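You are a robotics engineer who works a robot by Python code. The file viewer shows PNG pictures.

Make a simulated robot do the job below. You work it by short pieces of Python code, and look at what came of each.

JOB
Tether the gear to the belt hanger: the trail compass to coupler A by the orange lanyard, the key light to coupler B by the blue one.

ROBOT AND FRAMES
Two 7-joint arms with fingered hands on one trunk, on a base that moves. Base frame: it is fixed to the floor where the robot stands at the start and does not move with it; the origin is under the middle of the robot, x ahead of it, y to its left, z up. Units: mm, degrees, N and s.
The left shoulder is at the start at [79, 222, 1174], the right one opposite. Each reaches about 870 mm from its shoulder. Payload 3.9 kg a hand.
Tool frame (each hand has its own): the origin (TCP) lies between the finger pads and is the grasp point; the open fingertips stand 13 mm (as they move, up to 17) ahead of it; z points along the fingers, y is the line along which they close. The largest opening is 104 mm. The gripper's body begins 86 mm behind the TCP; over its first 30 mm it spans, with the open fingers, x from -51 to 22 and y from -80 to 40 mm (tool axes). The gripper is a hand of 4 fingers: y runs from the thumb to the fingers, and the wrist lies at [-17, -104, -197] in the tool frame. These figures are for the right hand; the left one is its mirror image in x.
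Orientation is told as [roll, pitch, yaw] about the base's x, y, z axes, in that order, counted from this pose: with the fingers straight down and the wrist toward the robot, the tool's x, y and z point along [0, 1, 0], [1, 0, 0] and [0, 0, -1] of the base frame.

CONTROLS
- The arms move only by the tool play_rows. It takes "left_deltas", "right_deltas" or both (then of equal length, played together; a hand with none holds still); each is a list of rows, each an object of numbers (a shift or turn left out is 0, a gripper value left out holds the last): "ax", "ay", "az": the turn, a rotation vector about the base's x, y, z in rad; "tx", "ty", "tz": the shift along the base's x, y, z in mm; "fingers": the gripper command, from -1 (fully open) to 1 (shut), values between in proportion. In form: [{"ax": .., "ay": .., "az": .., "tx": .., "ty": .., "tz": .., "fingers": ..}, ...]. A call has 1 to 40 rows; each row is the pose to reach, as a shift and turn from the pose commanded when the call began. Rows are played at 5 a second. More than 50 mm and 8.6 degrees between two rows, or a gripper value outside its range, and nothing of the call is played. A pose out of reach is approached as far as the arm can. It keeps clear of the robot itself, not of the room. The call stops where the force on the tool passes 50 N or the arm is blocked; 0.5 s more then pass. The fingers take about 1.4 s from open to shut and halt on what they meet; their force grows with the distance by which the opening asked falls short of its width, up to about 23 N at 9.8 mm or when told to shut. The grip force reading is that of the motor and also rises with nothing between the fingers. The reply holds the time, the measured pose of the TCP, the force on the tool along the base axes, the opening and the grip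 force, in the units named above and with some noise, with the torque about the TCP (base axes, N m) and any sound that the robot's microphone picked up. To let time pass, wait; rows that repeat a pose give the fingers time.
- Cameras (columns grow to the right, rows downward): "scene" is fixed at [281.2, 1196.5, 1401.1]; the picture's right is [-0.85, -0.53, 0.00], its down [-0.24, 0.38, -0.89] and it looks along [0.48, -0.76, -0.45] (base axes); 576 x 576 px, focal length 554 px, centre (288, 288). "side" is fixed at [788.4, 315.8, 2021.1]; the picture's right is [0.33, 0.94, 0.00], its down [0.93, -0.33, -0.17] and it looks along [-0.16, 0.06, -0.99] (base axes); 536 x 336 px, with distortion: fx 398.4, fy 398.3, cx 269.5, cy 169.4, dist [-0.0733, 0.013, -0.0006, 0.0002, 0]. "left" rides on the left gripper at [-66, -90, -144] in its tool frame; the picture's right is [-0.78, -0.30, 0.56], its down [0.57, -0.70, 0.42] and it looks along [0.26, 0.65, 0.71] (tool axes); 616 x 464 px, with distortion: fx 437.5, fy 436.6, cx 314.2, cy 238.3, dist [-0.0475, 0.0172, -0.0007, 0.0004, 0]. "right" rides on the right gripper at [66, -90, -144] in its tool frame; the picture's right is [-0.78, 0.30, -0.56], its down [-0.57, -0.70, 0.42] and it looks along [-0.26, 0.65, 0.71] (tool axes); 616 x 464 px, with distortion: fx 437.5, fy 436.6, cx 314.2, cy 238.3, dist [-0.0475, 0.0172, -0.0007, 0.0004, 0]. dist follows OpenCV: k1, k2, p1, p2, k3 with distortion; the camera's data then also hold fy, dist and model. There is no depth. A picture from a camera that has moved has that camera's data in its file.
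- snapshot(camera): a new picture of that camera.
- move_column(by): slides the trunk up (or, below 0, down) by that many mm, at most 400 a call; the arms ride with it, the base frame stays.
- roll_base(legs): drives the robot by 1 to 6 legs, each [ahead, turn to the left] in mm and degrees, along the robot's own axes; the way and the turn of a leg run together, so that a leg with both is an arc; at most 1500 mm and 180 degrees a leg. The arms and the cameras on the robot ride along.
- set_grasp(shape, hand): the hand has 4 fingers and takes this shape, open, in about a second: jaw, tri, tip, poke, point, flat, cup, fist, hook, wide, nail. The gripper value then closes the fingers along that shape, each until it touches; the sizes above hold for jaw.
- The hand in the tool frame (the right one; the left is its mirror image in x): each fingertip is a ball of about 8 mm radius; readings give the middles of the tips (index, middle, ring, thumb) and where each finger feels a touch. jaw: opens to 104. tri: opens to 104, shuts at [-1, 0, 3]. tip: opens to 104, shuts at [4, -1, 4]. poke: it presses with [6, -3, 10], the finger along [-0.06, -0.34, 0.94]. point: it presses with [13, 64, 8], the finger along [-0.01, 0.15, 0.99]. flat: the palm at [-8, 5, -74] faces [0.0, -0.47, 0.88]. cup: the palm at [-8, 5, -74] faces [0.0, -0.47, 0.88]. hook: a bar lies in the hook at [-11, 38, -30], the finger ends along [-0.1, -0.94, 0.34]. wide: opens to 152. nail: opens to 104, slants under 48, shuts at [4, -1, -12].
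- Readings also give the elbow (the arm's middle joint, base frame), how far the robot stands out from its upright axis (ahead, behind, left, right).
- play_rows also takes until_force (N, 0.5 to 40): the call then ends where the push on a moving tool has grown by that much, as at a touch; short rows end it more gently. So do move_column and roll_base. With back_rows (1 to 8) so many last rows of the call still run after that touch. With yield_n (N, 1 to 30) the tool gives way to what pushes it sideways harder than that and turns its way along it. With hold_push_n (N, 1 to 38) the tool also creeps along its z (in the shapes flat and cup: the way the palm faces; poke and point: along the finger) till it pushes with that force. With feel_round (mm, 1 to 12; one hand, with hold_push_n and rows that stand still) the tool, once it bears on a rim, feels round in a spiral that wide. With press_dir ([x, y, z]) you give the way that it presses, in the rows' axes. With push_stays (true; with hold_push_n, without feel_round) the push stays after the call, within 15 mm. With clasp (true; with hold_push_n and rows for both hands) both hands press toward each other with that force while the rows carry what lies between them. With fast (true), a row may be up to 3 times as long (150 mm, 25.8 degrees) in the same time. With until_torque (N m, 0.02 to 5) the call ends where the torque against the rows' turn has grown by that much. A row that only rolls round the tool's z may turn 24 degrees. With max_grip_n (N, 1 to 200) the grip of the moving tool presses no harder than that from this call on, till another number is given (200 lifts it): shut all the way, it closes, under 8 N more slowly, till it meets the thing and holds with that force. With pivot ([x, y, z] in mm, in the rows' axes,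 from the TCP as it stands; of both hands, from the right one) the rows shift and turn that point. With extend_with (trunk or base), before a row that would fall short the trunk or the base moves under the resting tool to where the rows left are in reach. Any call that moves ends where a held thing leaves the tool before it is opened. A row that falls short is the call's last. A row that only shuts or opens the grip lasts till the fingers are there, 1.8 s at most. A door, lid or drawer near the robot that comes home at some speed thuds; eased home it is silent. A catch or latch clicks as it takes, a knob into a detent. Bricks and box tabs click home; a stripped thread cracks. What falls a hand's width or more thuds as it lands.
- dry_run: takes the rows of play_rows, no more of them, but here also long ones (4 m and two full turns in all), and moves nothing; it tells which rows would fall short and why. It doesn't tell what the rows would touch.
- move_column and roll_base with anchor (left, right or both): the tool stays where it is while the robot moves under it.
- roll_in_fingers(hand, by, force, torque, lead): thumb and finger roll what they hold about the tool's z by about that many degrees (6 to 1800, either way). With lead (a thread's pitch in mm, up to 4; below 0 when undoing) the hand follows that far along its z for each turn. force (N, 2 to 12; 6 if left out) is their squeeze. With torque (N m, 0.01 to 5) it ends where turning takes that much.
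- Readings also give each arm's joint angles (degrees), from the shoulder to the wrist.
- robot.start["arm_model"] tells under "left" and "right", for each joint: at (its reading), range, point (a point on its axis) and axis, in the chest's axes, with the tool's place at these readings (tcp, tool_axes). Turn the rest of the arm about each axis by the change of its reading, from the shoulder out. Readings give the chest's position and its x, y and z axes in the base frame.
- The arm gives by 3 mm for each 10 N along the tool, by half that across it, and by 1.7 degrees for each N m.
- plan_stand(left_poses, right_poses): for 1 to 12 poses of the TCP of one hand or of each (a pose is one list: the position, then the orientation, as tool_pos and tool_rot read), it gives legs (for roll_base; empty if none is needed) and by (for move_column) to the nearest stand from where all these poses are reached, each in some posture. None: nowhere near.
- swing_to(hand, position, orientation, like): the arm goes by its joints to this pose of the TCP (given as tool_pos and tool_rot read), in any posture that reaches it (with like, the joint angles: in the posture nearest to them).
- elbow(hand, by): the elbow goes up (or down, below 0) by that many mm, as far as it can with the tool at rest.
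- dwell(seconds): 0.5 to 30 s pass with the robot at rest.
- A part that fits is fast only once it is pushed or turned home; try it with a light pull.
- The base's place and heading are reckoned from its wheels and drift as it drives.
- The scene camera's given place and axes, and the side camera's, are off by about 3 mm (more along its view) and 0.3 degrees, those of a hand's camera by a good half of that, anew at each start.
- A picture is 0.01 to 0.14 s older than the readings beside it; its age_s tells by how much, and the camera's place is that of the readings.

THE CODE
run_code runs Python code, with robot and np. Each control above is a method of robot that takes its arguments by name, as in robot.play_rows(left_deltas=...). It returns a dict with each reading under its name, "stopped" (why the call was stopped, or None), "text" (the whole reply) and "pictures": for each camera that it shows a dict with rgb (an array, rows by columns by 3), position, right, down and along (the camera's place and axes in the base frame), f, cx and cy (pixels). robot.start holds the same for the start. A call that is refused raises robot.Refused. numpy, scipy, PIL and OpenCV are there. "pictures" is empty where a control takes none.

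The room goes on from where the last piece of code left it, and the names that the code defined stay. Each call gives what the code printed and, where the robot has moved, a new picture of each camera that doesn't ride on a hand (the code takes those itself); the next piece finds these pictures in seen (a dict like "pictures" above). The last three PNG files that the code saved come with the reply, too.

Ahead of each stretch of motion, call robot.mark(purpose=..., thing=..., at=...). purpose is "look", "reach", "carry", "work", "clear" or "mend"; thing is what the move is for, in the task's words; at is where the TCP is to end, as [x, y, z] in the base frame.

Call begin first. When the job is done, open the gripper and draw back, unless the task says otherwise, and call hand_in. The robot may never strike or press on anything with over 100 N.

Request:
begin()

```text
The code runs in /workdir/runs/start0.
time: 0.0
left_tool_pos: [531.4, 256.0, 1047.1]
left_tool_rot: [0.0, -0.1, 0.0]
left_wrist_force: [0.0, 0.5, 0.4]
left_moment: [-0.02, 0.01, 0.01]
left_finger_gap: 103.6
left_grasp_force: 0.1
left_shape: jaw
left_fingertips: [[-12.4, 59.0, 3.0], [11.1, 60.4, 3.4], [34.5, 60.6, -0.3], [0.1, -59.9, 0.6]]
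left_joint angles: [26.1, 33.8, -2.9, 129.2, 31.4, -110.8, 30.0]
left_elbow: [225.1, 367.5, 974.4]
right_tool_pos: [493.4, -149.1, 993.5]
right_tool_rot: [-0.1, 0.0, 0.0]
right_wrist_force: [-0.3, 0.0, 1.1]
right_moment: [0.03, 0.01, -0.01]
right_finger_gap: 103.5
right_grasp_force: 0.0
right_shape: jaw
right_fingertips: [[12.0, 58.2, 3.0], [-11.4, 60.0, 3.1], [-34.6, 58.9, 0.0], [0.3, -59.8, 1.0]]
right_joint angles: [19.2, 4.2, -17.4, 131.7, -4.5, -113.5, 21.0]
right_elbow: [194.9, -227.8, 908.7]
trunk travel left (down, up): [-625.0, 315.0]
robot x, y, heading: [1.7, 3.0, 0.0]
stands out: [609.0, 235.0, 444.0, 295.0]
chest position: [0.2, 0.2, 1173.0]
chest axes: [[1.0, 0.0, -0.0002], [0.0, 1.0, -0.0001], [0.0002, 0.0001, 1.0]]
at 0 s; pictures: scene, side
```

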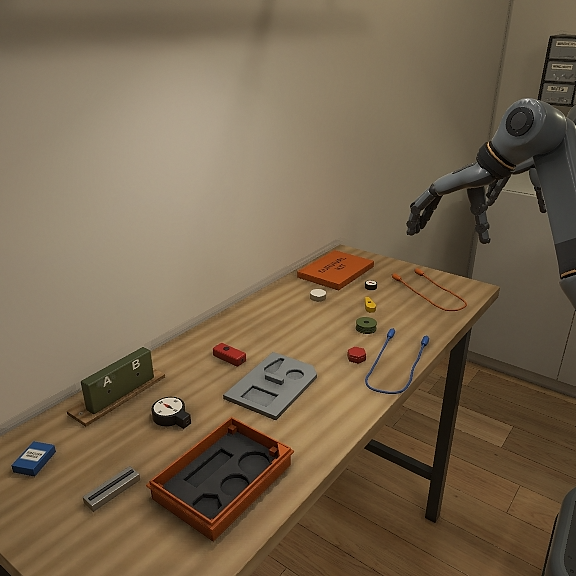

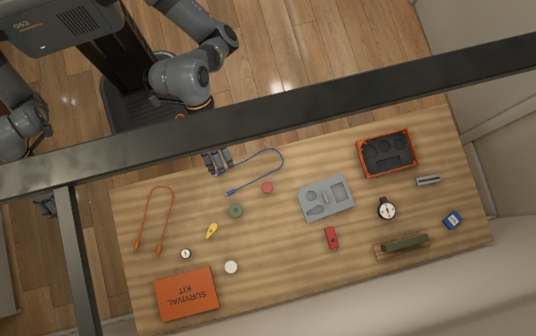

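```python
from PIL import Image
import cv2, json
print(robot.start.keys())
for k,v in robot.start['pictures'].items():
    print(k,{a:b for a,b in v.items() if a!='rgb'})
print(robot.start['arm_model'])
P={}
for c in ['scene','side','left','right']:
    r=robot.snapshot(camera=c)
    P[c]=r['pictures'][c]
    print(c,{a:b for a,b in P[c].items() if a!='rgb'})
def save(img,name,s=2):
    Image.fromarray(img).resize((int(img.shape[1]*s),int(img.shape[0]*s)),Image.LANCZOS).save(name)
save(P['scene']['rgb'][230:576,0:520],'scene.png',3)
save(P['side']['rgb'][100:336,90:510],'side.png',4)
save(np.hstack([P['left']['rgb'],P['right']['rgb']]),'hands.png',1.5)
```

```text
dict_keys(['stopped', 'text', 'time', 'left_tool_pos', 'left_tool_rot', 'left_wrist_force', 'left_moment', 'left_finger_gap', 'left_grasp_force', 'left_shape', 'left_fingertips', 'left_joint angles', 'left_elbow', 'right_tool_pos', 'right_tool_rot', 'right_wrist_force', 'right_moment', 'right_finger_gap', 'right_grasp_force', 'right_shape', 'right_fingertips', 'right_joint angles', 'right_elbow', 'trunk travel left (down, up)', 'robot x, y, heading', 'stands out', 'chest position', 'chest axes', 'pictures', 'arm_model'])
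scene {'position': array([ 281.2, 1196.5, 1401.1]), 'right': array([-0.846 , -0.5332,  0.    ]), 'down': array([-0.238 ,  0.3776, -0.8949]), 'along': array([ 0.4772, -0.757 , -0.4463]), 'f': 554.0, 'cx': 288.0, 'cy': 288.0, 'age_s': 0.112}
right {'position': array([ 403.3,  -82.1, 1136.2]), 'right': array([ 0.2957, -0.7763,  0.5567]), 'down': array([-0.7009, -0.5723, -0.4256]), 'along': array([ 0.649 , -0.2644, -0.7135]), 'f': 437.5, 'cx': 314.2, 'cy': 238.3, 'fy': 436.6, 'dist': array([-0.0475,  0.0172, -0.0007,  0.0004,  0.    ]), 'model': 'radial', 'age_s': 0.117}
left {'position': array([ 440.4,  190.4, 1191.1]), 'right': array([-0.2958, -0.7766, -0.5562]), 'down': array([-0.7011,  0.5719, -0.4258]), 'along': array([ 0.6488,  0.264 , -0.7137]), 'f': 437.5, 'cx': 314.2, 'cy': 238.3, 'fy': 436.6, 'dist': array([-0.0475,  0.0172, -0.0007,  0.0004,  0.    ]), 'model': 'radial', 'age_s': 0.117}
side {'position': array([ 788.4,  315.8, 2021.1]), 'right': array([0.334 , 0.9426, 0.    ]), 'down': array([ 0.929 , -0.3292, -0.169 ]), 'along': array([-0.1593,  0.0564, -0.9856]), 'f': 398.4, 'cx': 269.5, 'cy': 169.4, 'fy': 398.3, 'dist': array([-0.0733,  0.013 , -0.0006,  0.0002,  0.    ]), 'model': 'radial', 'age_s': 0.11}
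{'left': {'at': [26.14, 33.83, -2.94, 129.24, 31.4, -110.82, 30.03], 'range': [[-66.0, 170.0], [-23.0, 147.0], [-147.0, 147.0], [2.0, 144.0], [-164.0, 164.0], [-115.0, 115.0], [-172.0, 172.0]], 'point': [[69.8, 153.5, 0.1], [78.9, 222.4, 2.1], [115.5, 268.1, -61.8], [227.9, 369.8, -199.3], [301.8, 327.7, -124.8], [426.6, 272.6, 72.4], [459.7, 272.6, 28.5]], 'axis': [[0.0, -0.9553, -0.2956], [0.8977, -0.1302, 0.421], [-0.4222, -0.5278, 0.737], [0.0801, -0.8316, -0.5496], [-0.4323, 0.4679, -0.7709], [-0.3996, -0.8657, -0.3014], [-0.602, -0.0001, 0.7985]], 'slides': [False, False, False, False, False, False, False], 'tcp': [531.0, 255.8, -124.1], 'tool_axes': [[0.0, 1.0, 0.0001], [1.0, 0.0, 0.0002], [0.0002, 0.0001, -1.0]]}, 'right': {'at': [19.2, 4.25, -17.36, 131.71, -4.47, -113.53, 21.04], 'range': [[-66.0, 170.0], [-23.0, 147.0], [-147.0, 147.0], [2.0, 144.0], [-164.0, 164.0], [-115.0, 115.0], [-172.0, 172.0]], 'point': [[69.8, -153.6, 0.1], [76.6, -222.8, 1.2], [104.4, -227.8, -80.9], [195.5, -228.0, -264.1], [268.4, -185.6, -188.7], [388.7, -166.8, 17.9], [421.8, -166.8, -26.1]], 'axis': [[0.0, -0.9554, 0.2955], [-0.9443, -0.0972, -0.3143], [0.3206, -0.058, -0.9454], [0.3521, -0.9193, 0.1758], [0.4431, 0.3292, 0.8339], [0.2868, -0.9333, 0.216], [0.6019, 0.0001, -0.7986]], 'slides': [False, False, False, False, False, False, False], 'tcp': [493.2, -150.0, -178.7], 'tool_axes': [[-0.0001, 1.0, 0.0001], [1.0, 0.0001, 0.0001], [0.0001, 0.0001, -1.0]]}}
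scene {'position': array([ 281.2, 1196.5, 1401.1]), 'right': array([-0.846 , -0.5332,  0.    ]), 'down': array([-0.238 ,  0.3776, -0.8949]), 'along': array([ 0.4772, -0.757 , -0.4463]), 'f': 554.0, 'cx': 288.0, 'cy': 288.0, 'age_s': 0.112}
side {'position': array([ 788.4,  315.8, 2021.1]), 'right': array([0.334 , 0.9426, 0.    ]), 'down': array([ 0.929 , -0.3292, -0.169 ]), 'along': array([-0.1593,  0.0564, -0.9856]), 'f': 398.4, 'cx': 269.5, 'cy': 169.4, 'fy': 398.3, 'dist': array([-0.0733,  0.013 , -0.0006,  0.0002,  0.    ]), 'model': 'radial', 'age_s': 0.11}
left {'position': array([ 440.4,  190.4, 1191.1]), 'right': array([-0.2958, -0.7766, -0.5562]), 'down': array([-0.7011,  0.5719, -0.4258]), 'along': array([ 0.6488,  0.264 , -0.7137]), 'f': 437.5, 'cx': 314.2, 'cy': 238.3, 'fy': 436.6, 'dist': array([-0.0475,  0.0172, -0.0007,  0.0004,  0.    ]), 'model': 'radial', 'age_s': 0.117}
right {'position': array([ 403.3,  -82.1, 1136.2]), 'right': array([ 0.2957, -0.7763,  0.5567]), 'down': array([-0.7009, -0.5723, -0.4256]), 'along': array([ 0.649 , -0.2644, -0.7135]), 'f': 437.5, 'cx': 314.2, 'cy': 238.3, 'fy': 436.6, 'dist': array([-0.0475,  0.0172, -0.0007,  0.0004,  0.    ]), 'model': 'radial', 'age_s': 0.117}
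at 0 s; pictures: scene.png, side.png, hands.png
```

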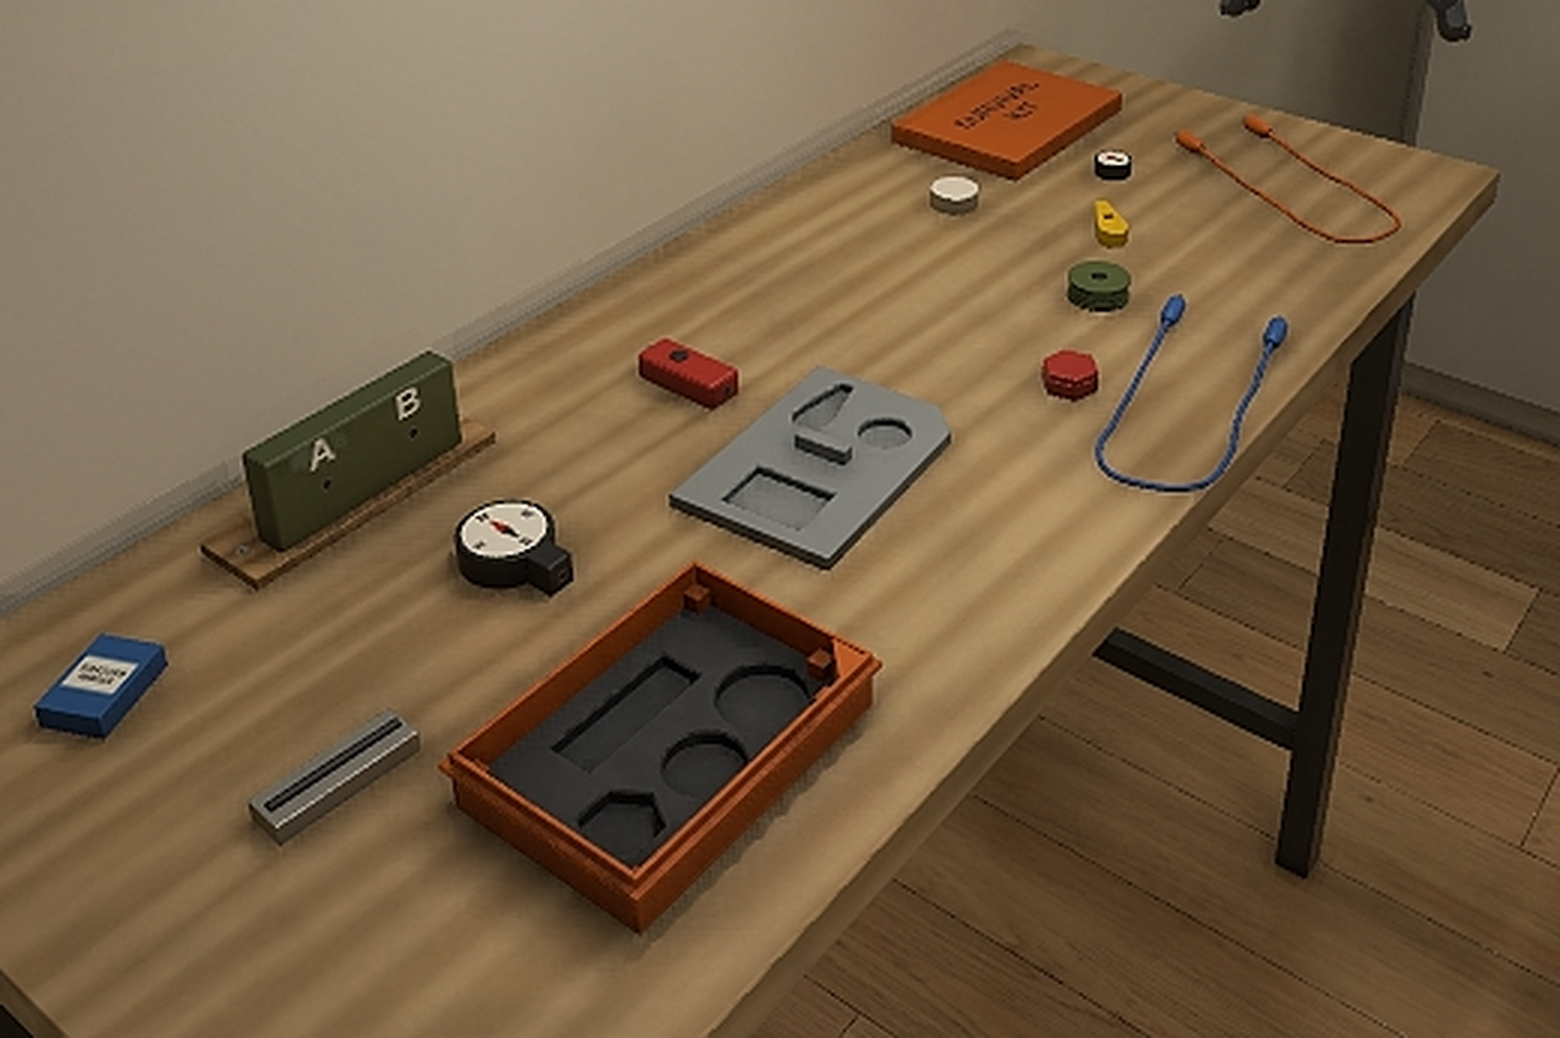

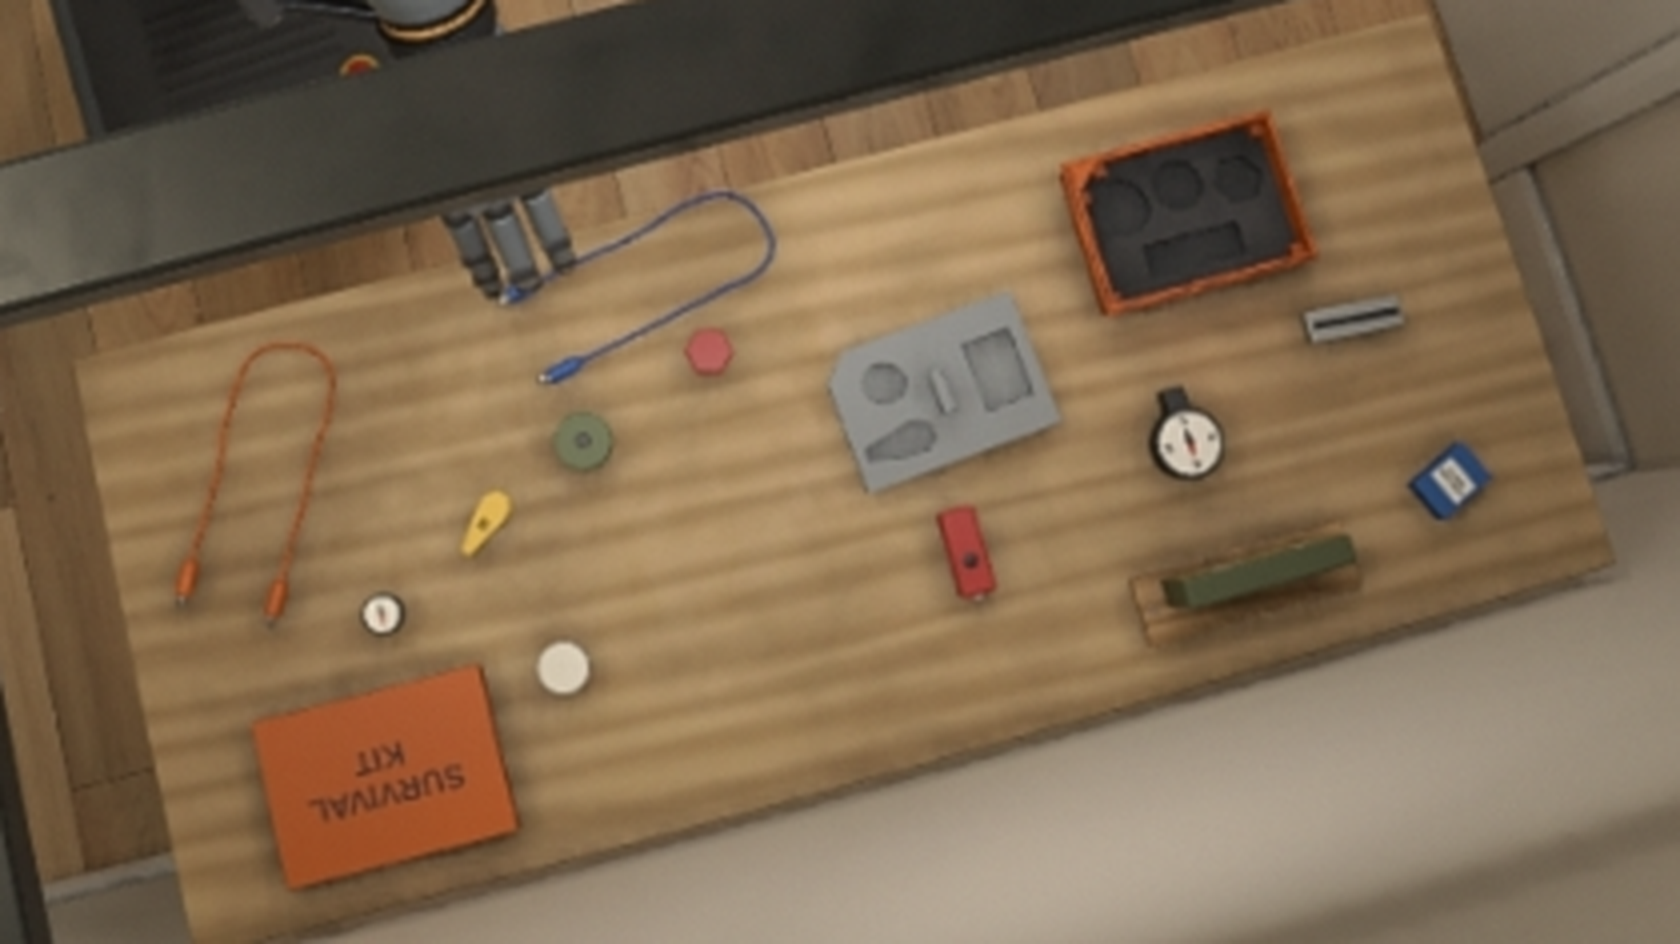

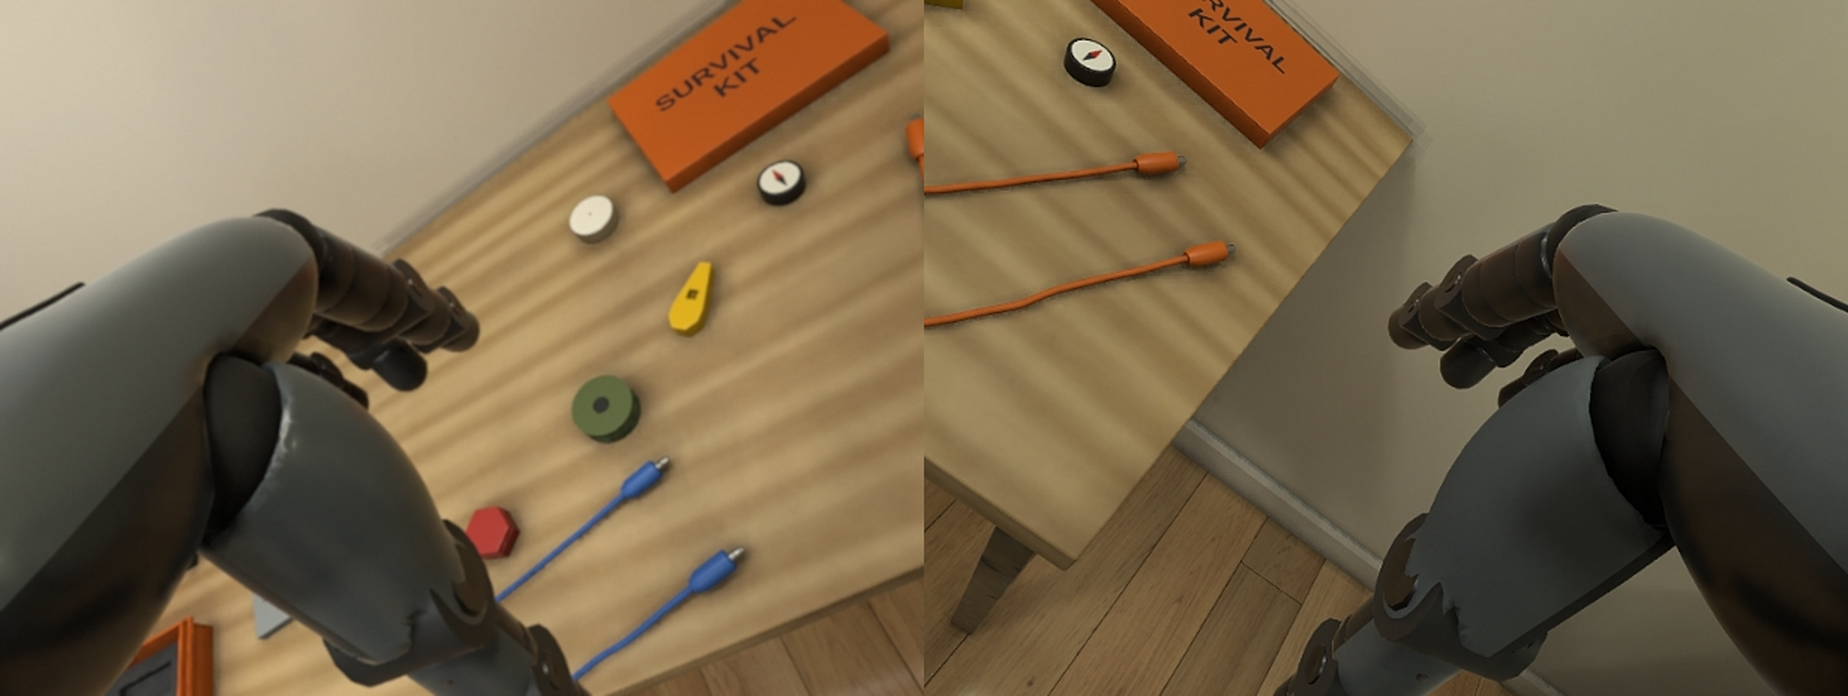

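```python
def K(c): return np.array([[c['f'],0,c['cx']],[0,c.get('fy',c['f']),c['cy']],[0,0,1.]])
def D(c): return np.array(c.get('dist',np.zeros(5)),float)
def Rm(c): return np.array([c['right'],c['down'],c['along']],float)
def ray(c,u,v):
    p=cv2.undistortPoints(np.array([[[u,v]]],float),K(c),D(c))[0,0]
    d=Rm(c).T@np.array([p[0],p[1],1.]); return np.array(c['position'],float),d/np.linalg.norm(d)
def proj(c,X):
    X=np.atleast_2d(np.array(X,float)); Y=(X-c['position'])@Rm(c).T
    return cv2.projectPoints(Y,np.zeros(3),np.zeros(3),K(c),D(c))[0][:,0].squeeze()
def onz(c,u,v,z):
    o,d=ray(c,u,v); return o+d*(z-o[2])/d[2]
def tri(*obs):
    A=np.zeros((3,3));b=np.zeros(3);rs=[]
    for c,u,v in obs:
        o,d=ray(c,u,v);M=np.eye(3)-np.outer(d,d);A+=M;b+=M@o;rs.append((o,M))
    X=np.linalg.solve(A,b); return X,[round(float(np.linalg.norm(M@(X-o))),1) for o,M in rs]
from PIL import ImageDraw
def crop(img,x0,y0,w,h,s,step=10,pts=None):
    x0=int(x0);y0=int(y0)
    im=Image.fromarray(img).crop((x0,y0,x0+w,y0+h)).resize((w*s,h*s),Image.BICUBIC)
    d=ImageDraw.Draw(im)
    for x in range((x0//step+1)*step,x0+w,step):
        X=(x-x0+0.5)*s; d.line([X,0,X,6],fill=(255,255,0)); d.text((X-8,7),str(x),fill=(255,255,0))
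    for y in range((y0//step+1)*step,y0+h,step):
        Y=(y-y0+0.5)*s; d.line([0,Y,6,Y],fill=(255,255,0)); d.text((8,Y-5),str(y),fill=(255,255,0))
    if pts is not None:
        for p in np.atleast_2d(pts):
            X=(p[0]-x0+0.5)*s;Y=(p[1]-y0+0.5)*s; d.line([X-5,Y,X+5,Y],fill=(0,255,0));d.line([X,Y-5,X,Y+5],fill=(0,255,0))
    return im
def avg(cam,n=8):
    ims=[];c=None
    for i in range(n):
        c=robot.snapshot(camera=cam)['pictures'][cam]; ims.append(c['rgb'].astype(float))
    c=dict(c); c['rgb']=np.clip(np.mean(ims,0)+.5,0,255).astype(np.uint8); return c
A0={c:avg(c) for c in ['scene','side','left','right']}
crop(A0['scene']['rgb'],55,330,210,110,8).save('a.png')
crop(A0['side']['rgb'],310,185,140,85,11).save('b.png')
crop(A0['scene']['rgb'],340,250,150,155,8).save('c.png')
```

```text
at 0 s; pictures: a.png, b.png, c.png
```

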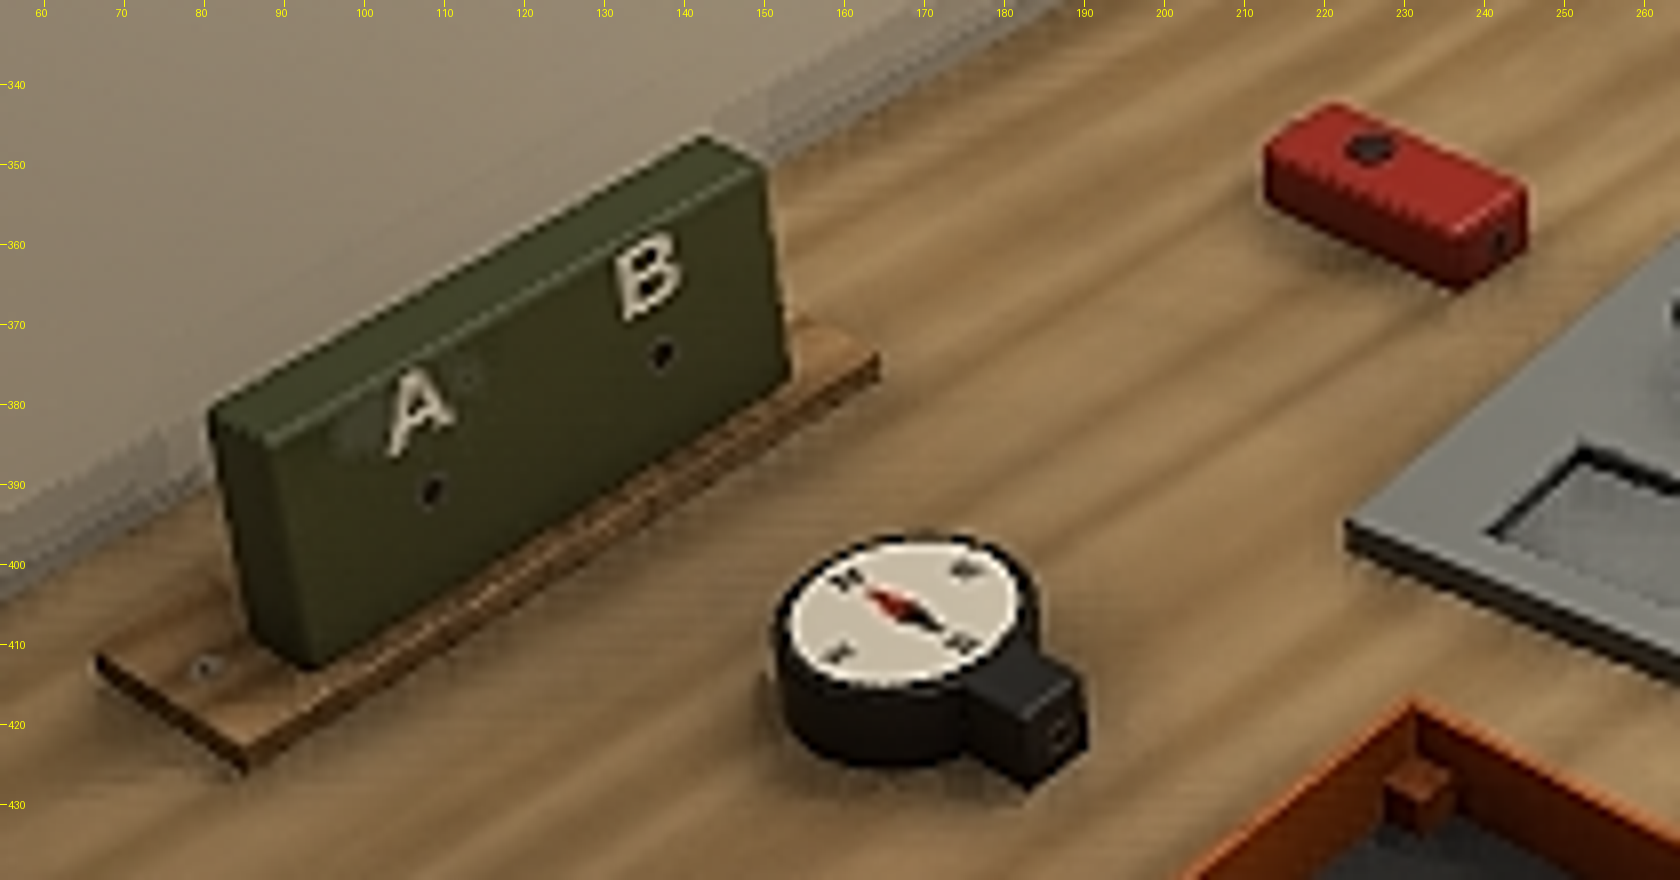

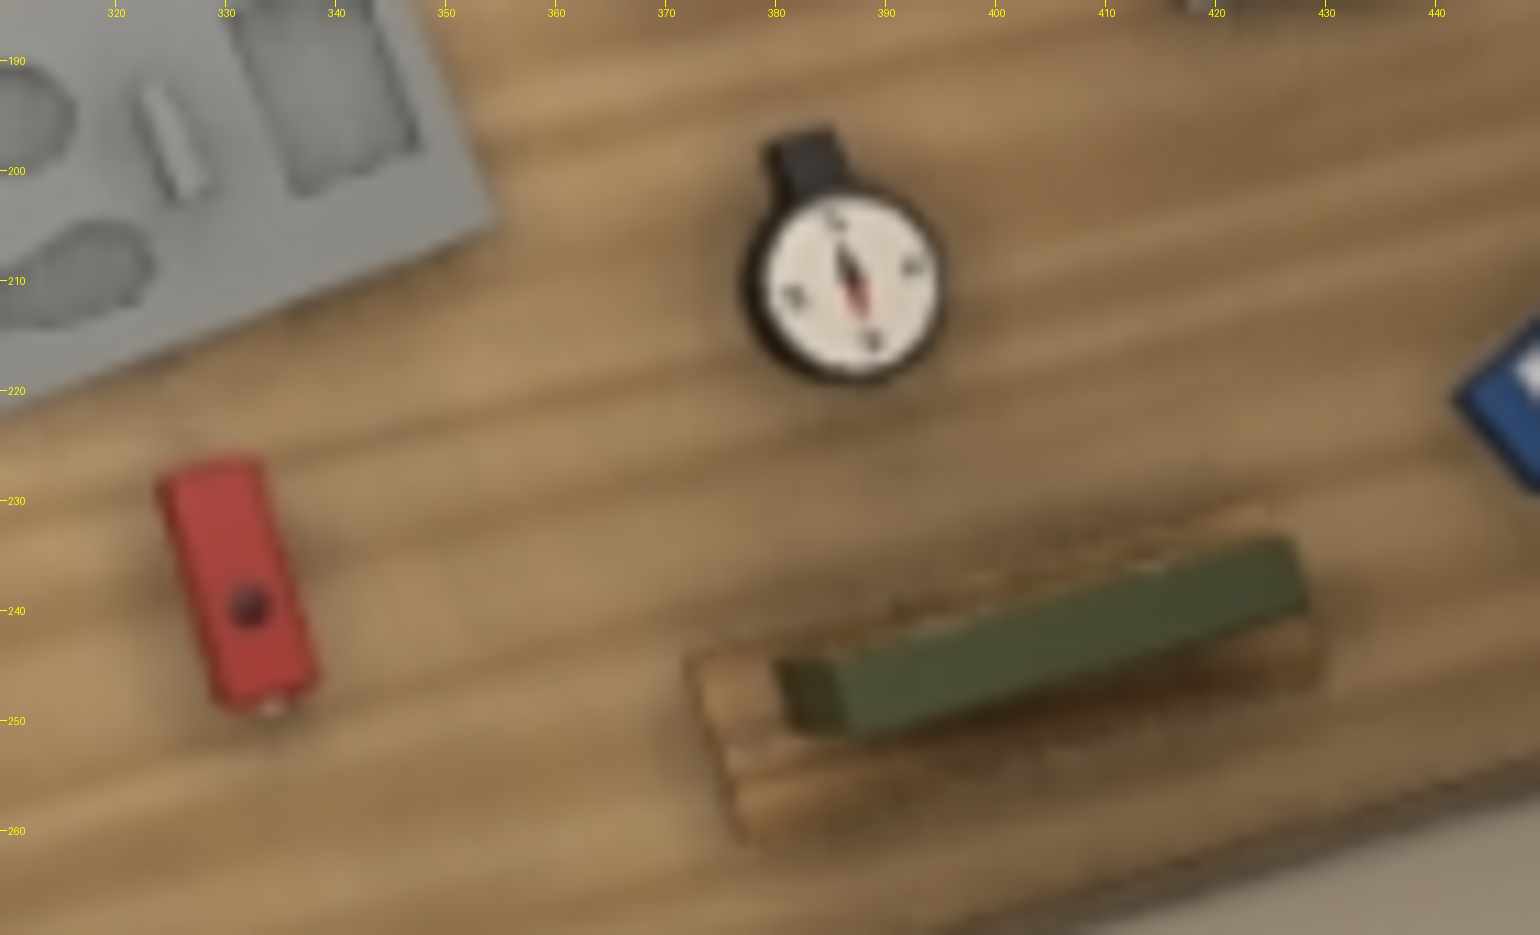

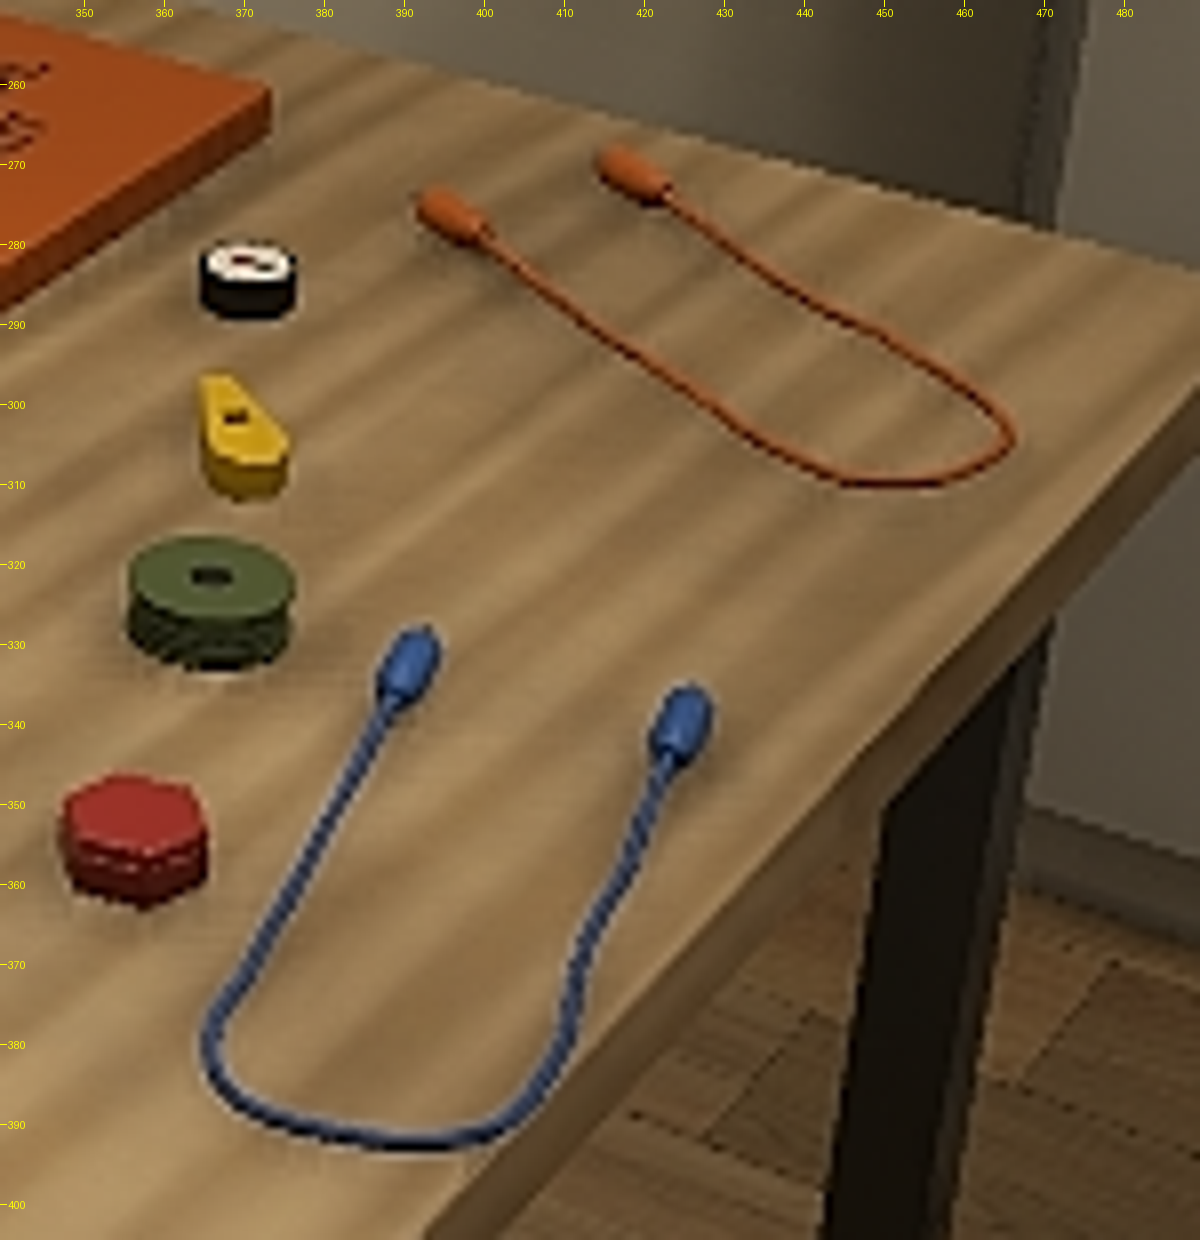

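```python
np.set_printoptions(precision=1,suppress=True)
sc,sd,L0,R0=A0['scene'],A0['side'],A0['left'],A0['right']
def px(x0,y0,s,X,Y): return (x0+X/s-0.5,y0+Y/s-0.5)
a=lambda X,Y:(sc,)+px(55,330,8,X,Y)
b=lambda X,Y:(sd,)+px(310,185,11,X,Y)
print('compass top',tri(a(903,612),b(853,283)))
print('button',tri(a(1371,148),b(249,605)))
print('hanger top front A end',tri(a(272,442),b(1293,537)))
print('hanger top back A end',tri(a(208,410),b(1312,611)))
print('hanger top front B end',tri(a(762,166),b(832,658)))
print('hanger top back B end',tri(a(704,135),b(852,742)))
print('light top front L',tri(a(1458,230),b(262,456)))
print('light top front R',tri(a(1526,186),b(163,480)))
print('compass neck top L',tri(a(1025,716),b(835,125)))
print('compass neck top R',tri(a(1082,678),b(775,143)))
crop(L0['rgb'],300,240,230,224,6).save('a.png')
crop(R0['rgb'],80,20,160,180,8).save('b.png')
crop(sd['rgb'],105,135,190,150,8).save('c.png')
```

```text
compass top (array([835.2, 681.7, 818.4]), [4.8, 4.8])
button (array([860.7, 492.6, 820.2]), [5.0, 5.0])
hanger top front A end (array([934.3, 752.3, 866.3]), [3.5, 3.5])
hanger top back A end (array([954.6, 750.7, 865. ]), [4.3, 4.3])
hanger top front B end (array([922.9, 625.7, 866.1]), [5.3, 5.3])
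hanger top back B end (array([944.6, 622.6, 865.1]), [4.8, 4.8])
light top front L (array([823.4, 509.5, 819.6]), [3.8, 3.8])
light top front R (array([821.6, 482.8, 817.6]), [5.2, 5.2])
compass neck top L (array([792.6, 693. , 818.3]), [4.3, 4.3])
compass neck top R (array([791.9, 676.2, 816.4]), [4.8, 4.8])
at 0 s; pictures: a.png, b.png, c.png
```

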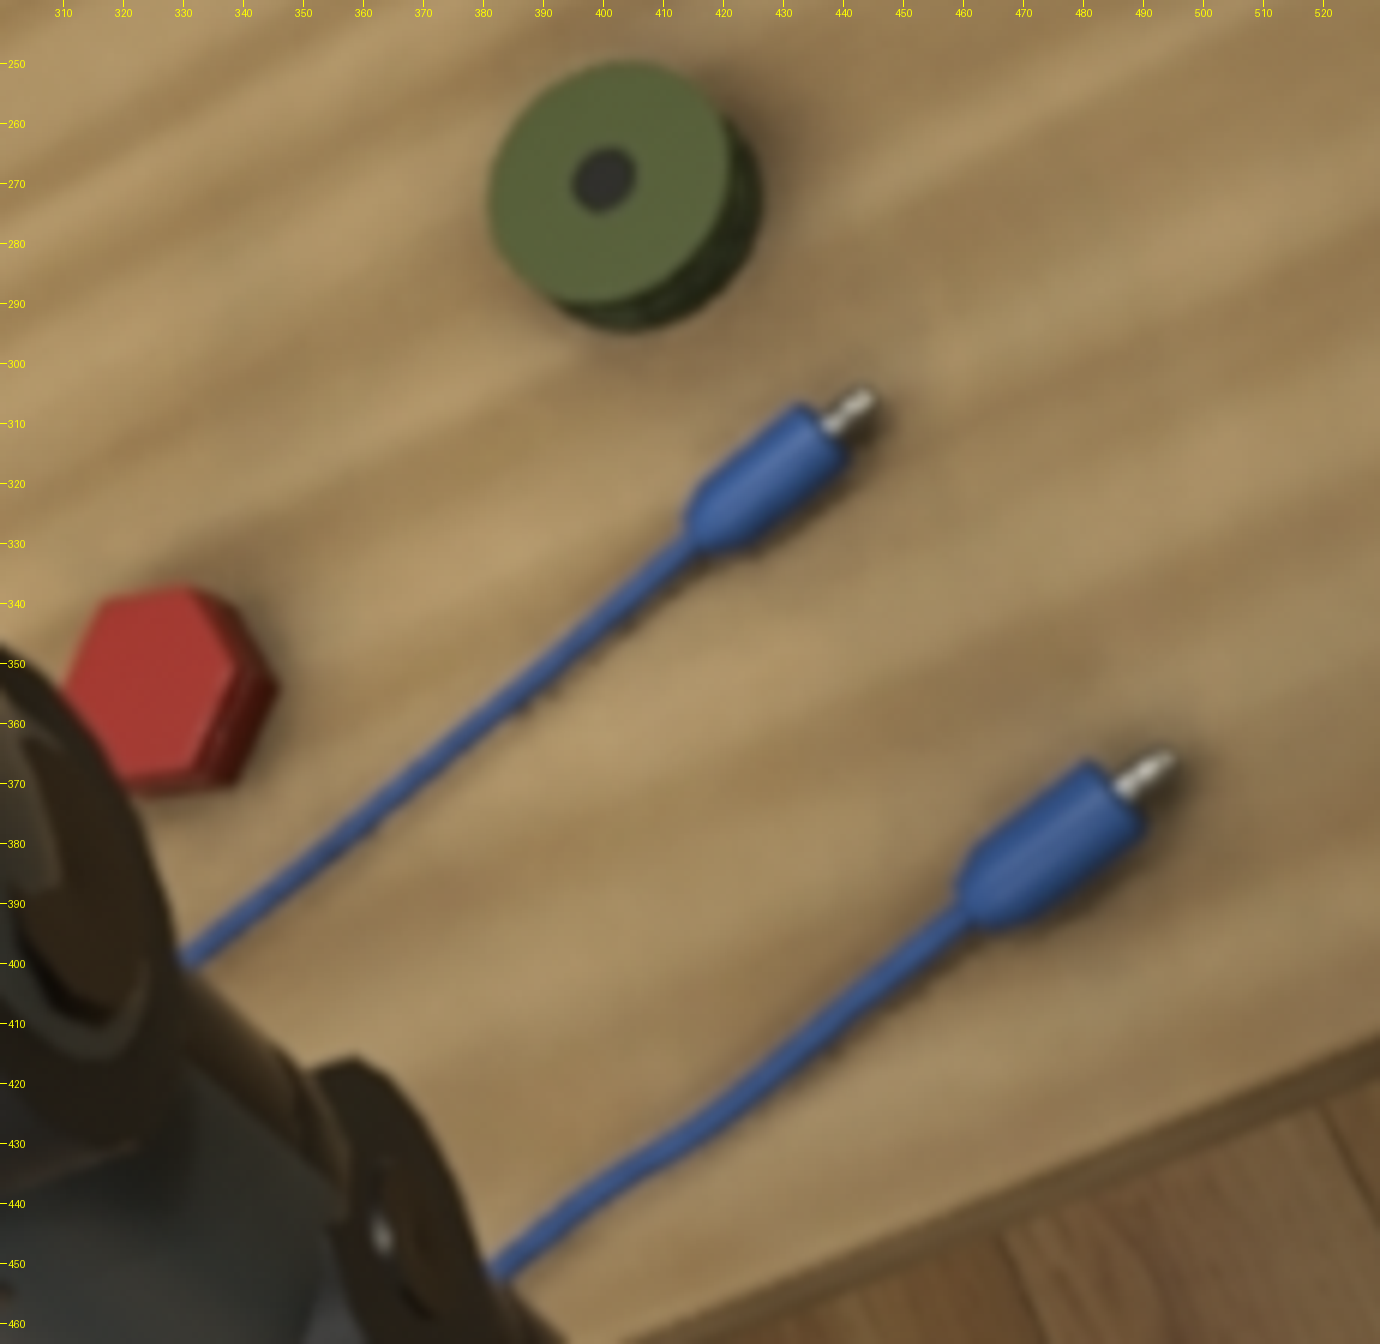

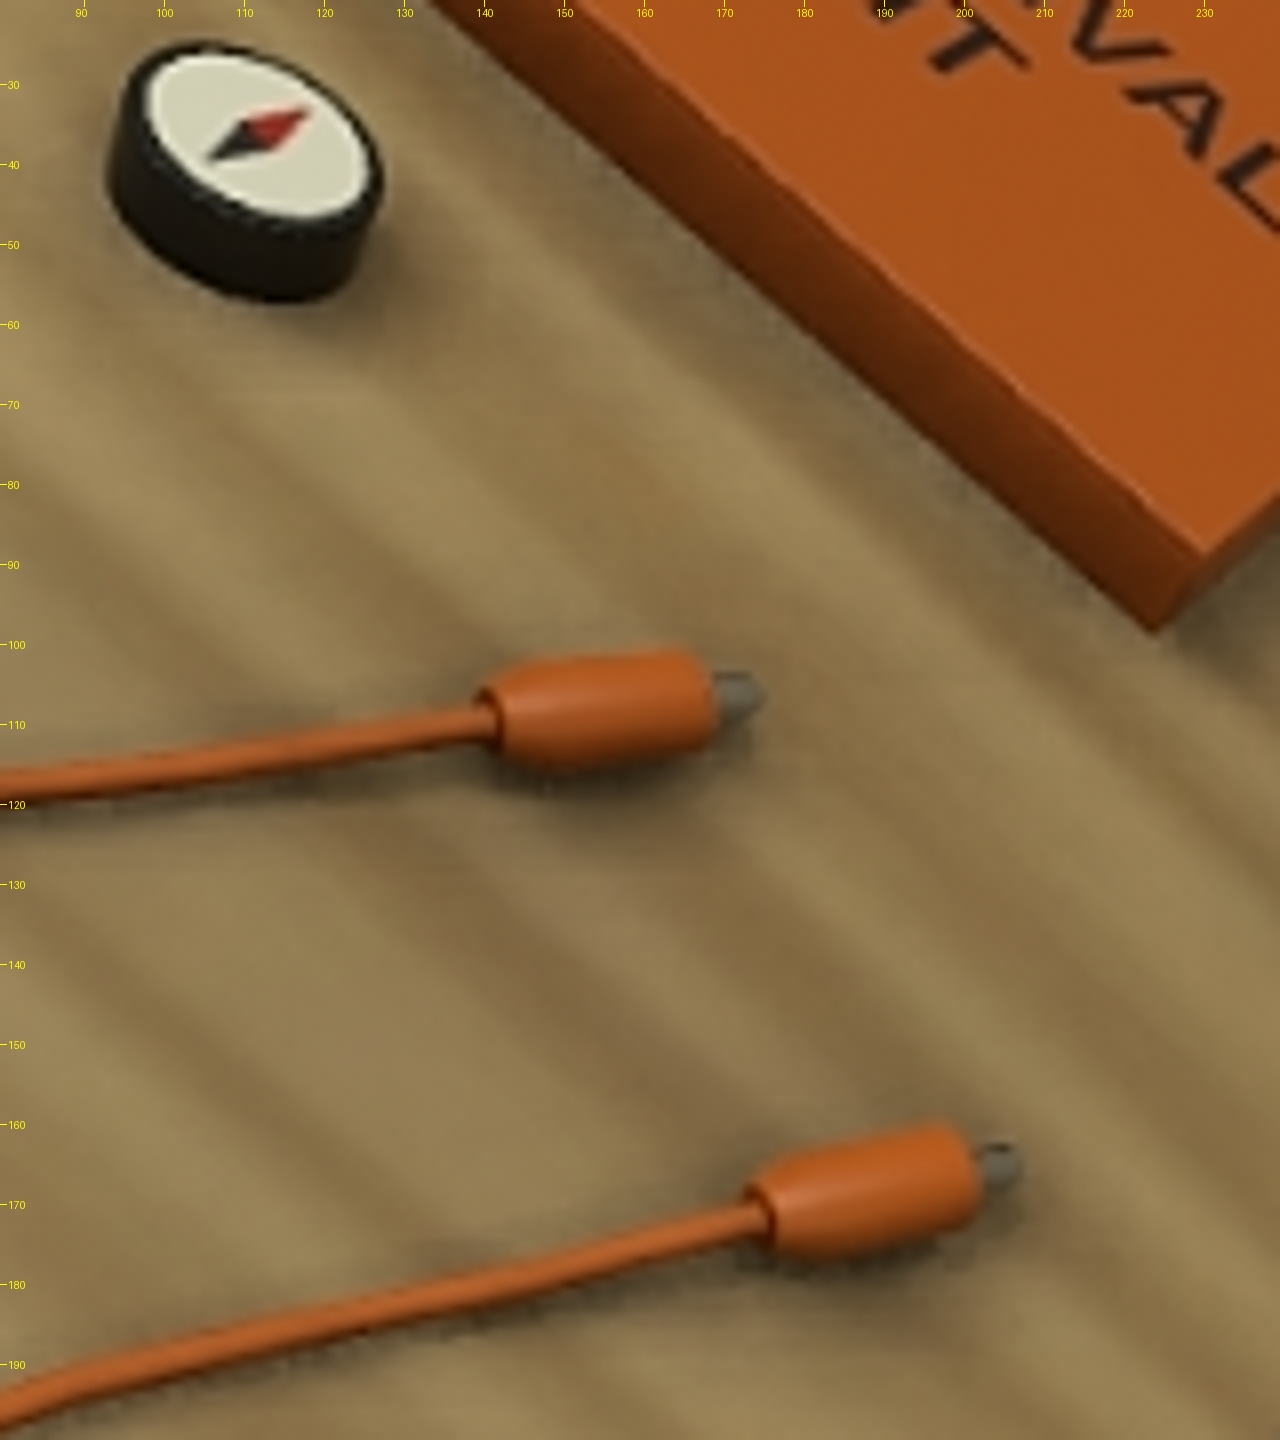

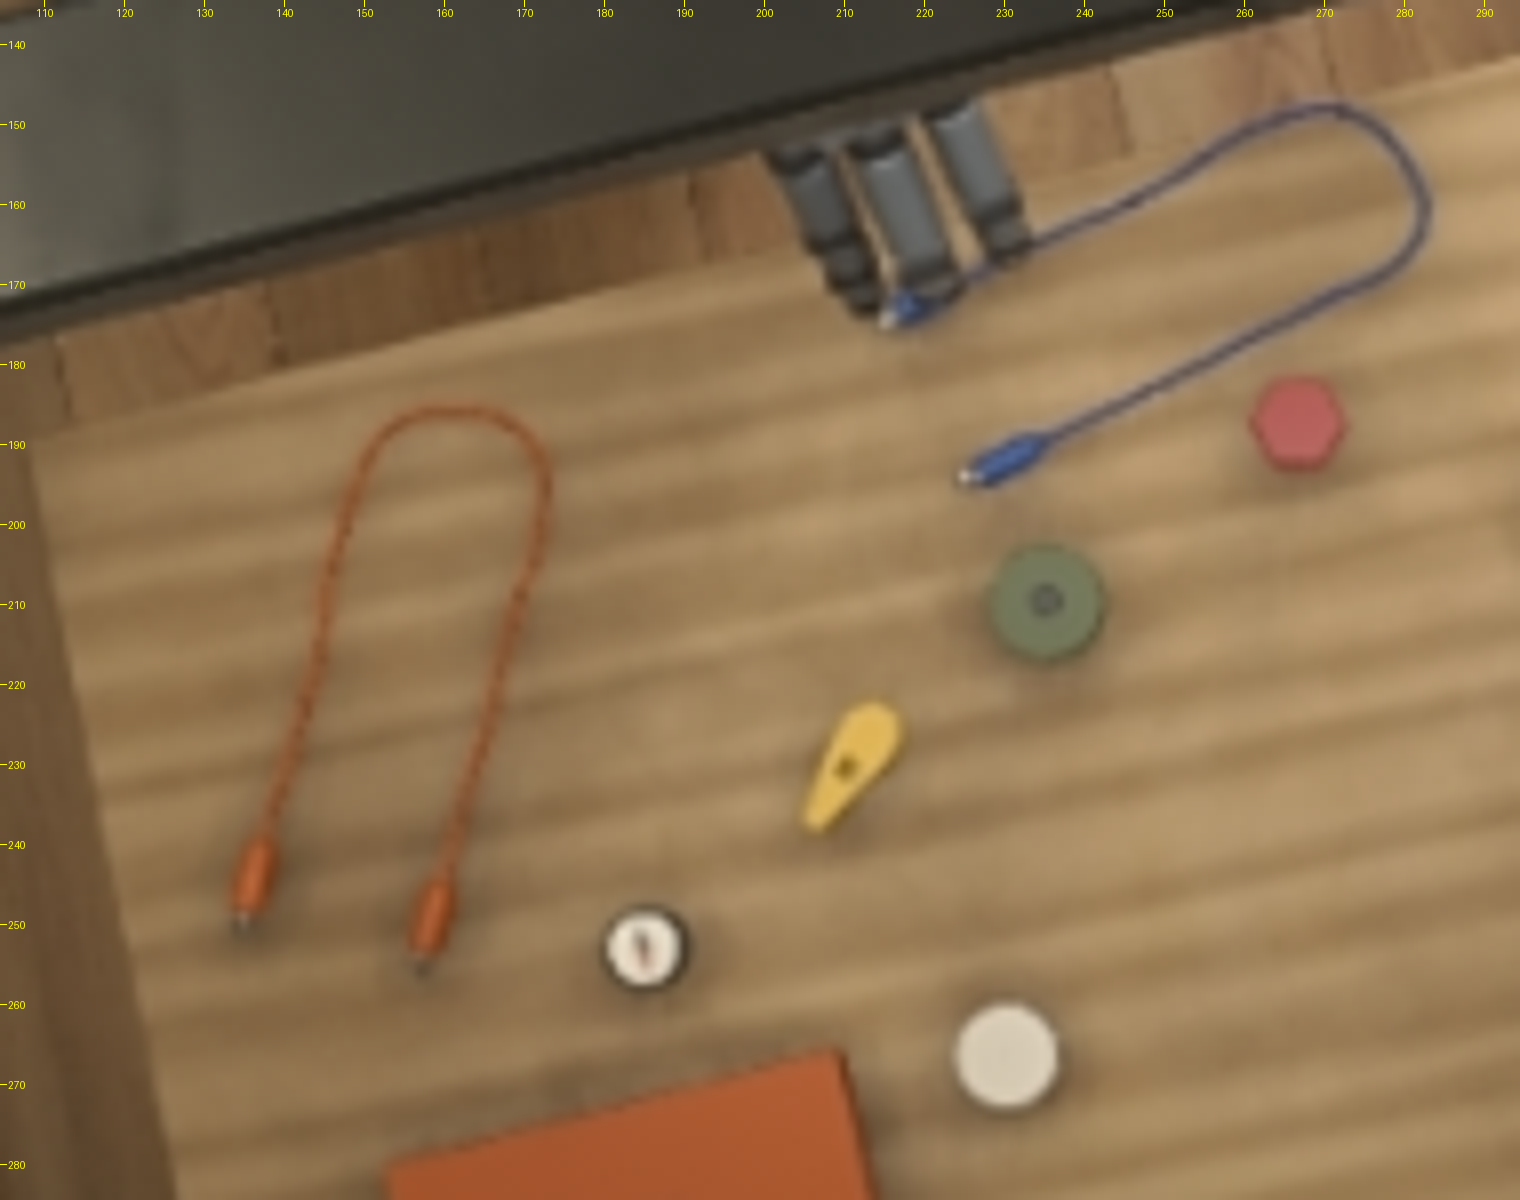

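```python
crop(L0['rgb'],370,0,246,240,6).save('a.png')
crop(sc['rgb'],285,235,110,110,12).save('b.png')
crop(sd['rgb'],0,0,536,336,3,step=20).save('c.png')
```

```text
at 0 s; pictures: a.png, b.png, c.png
```

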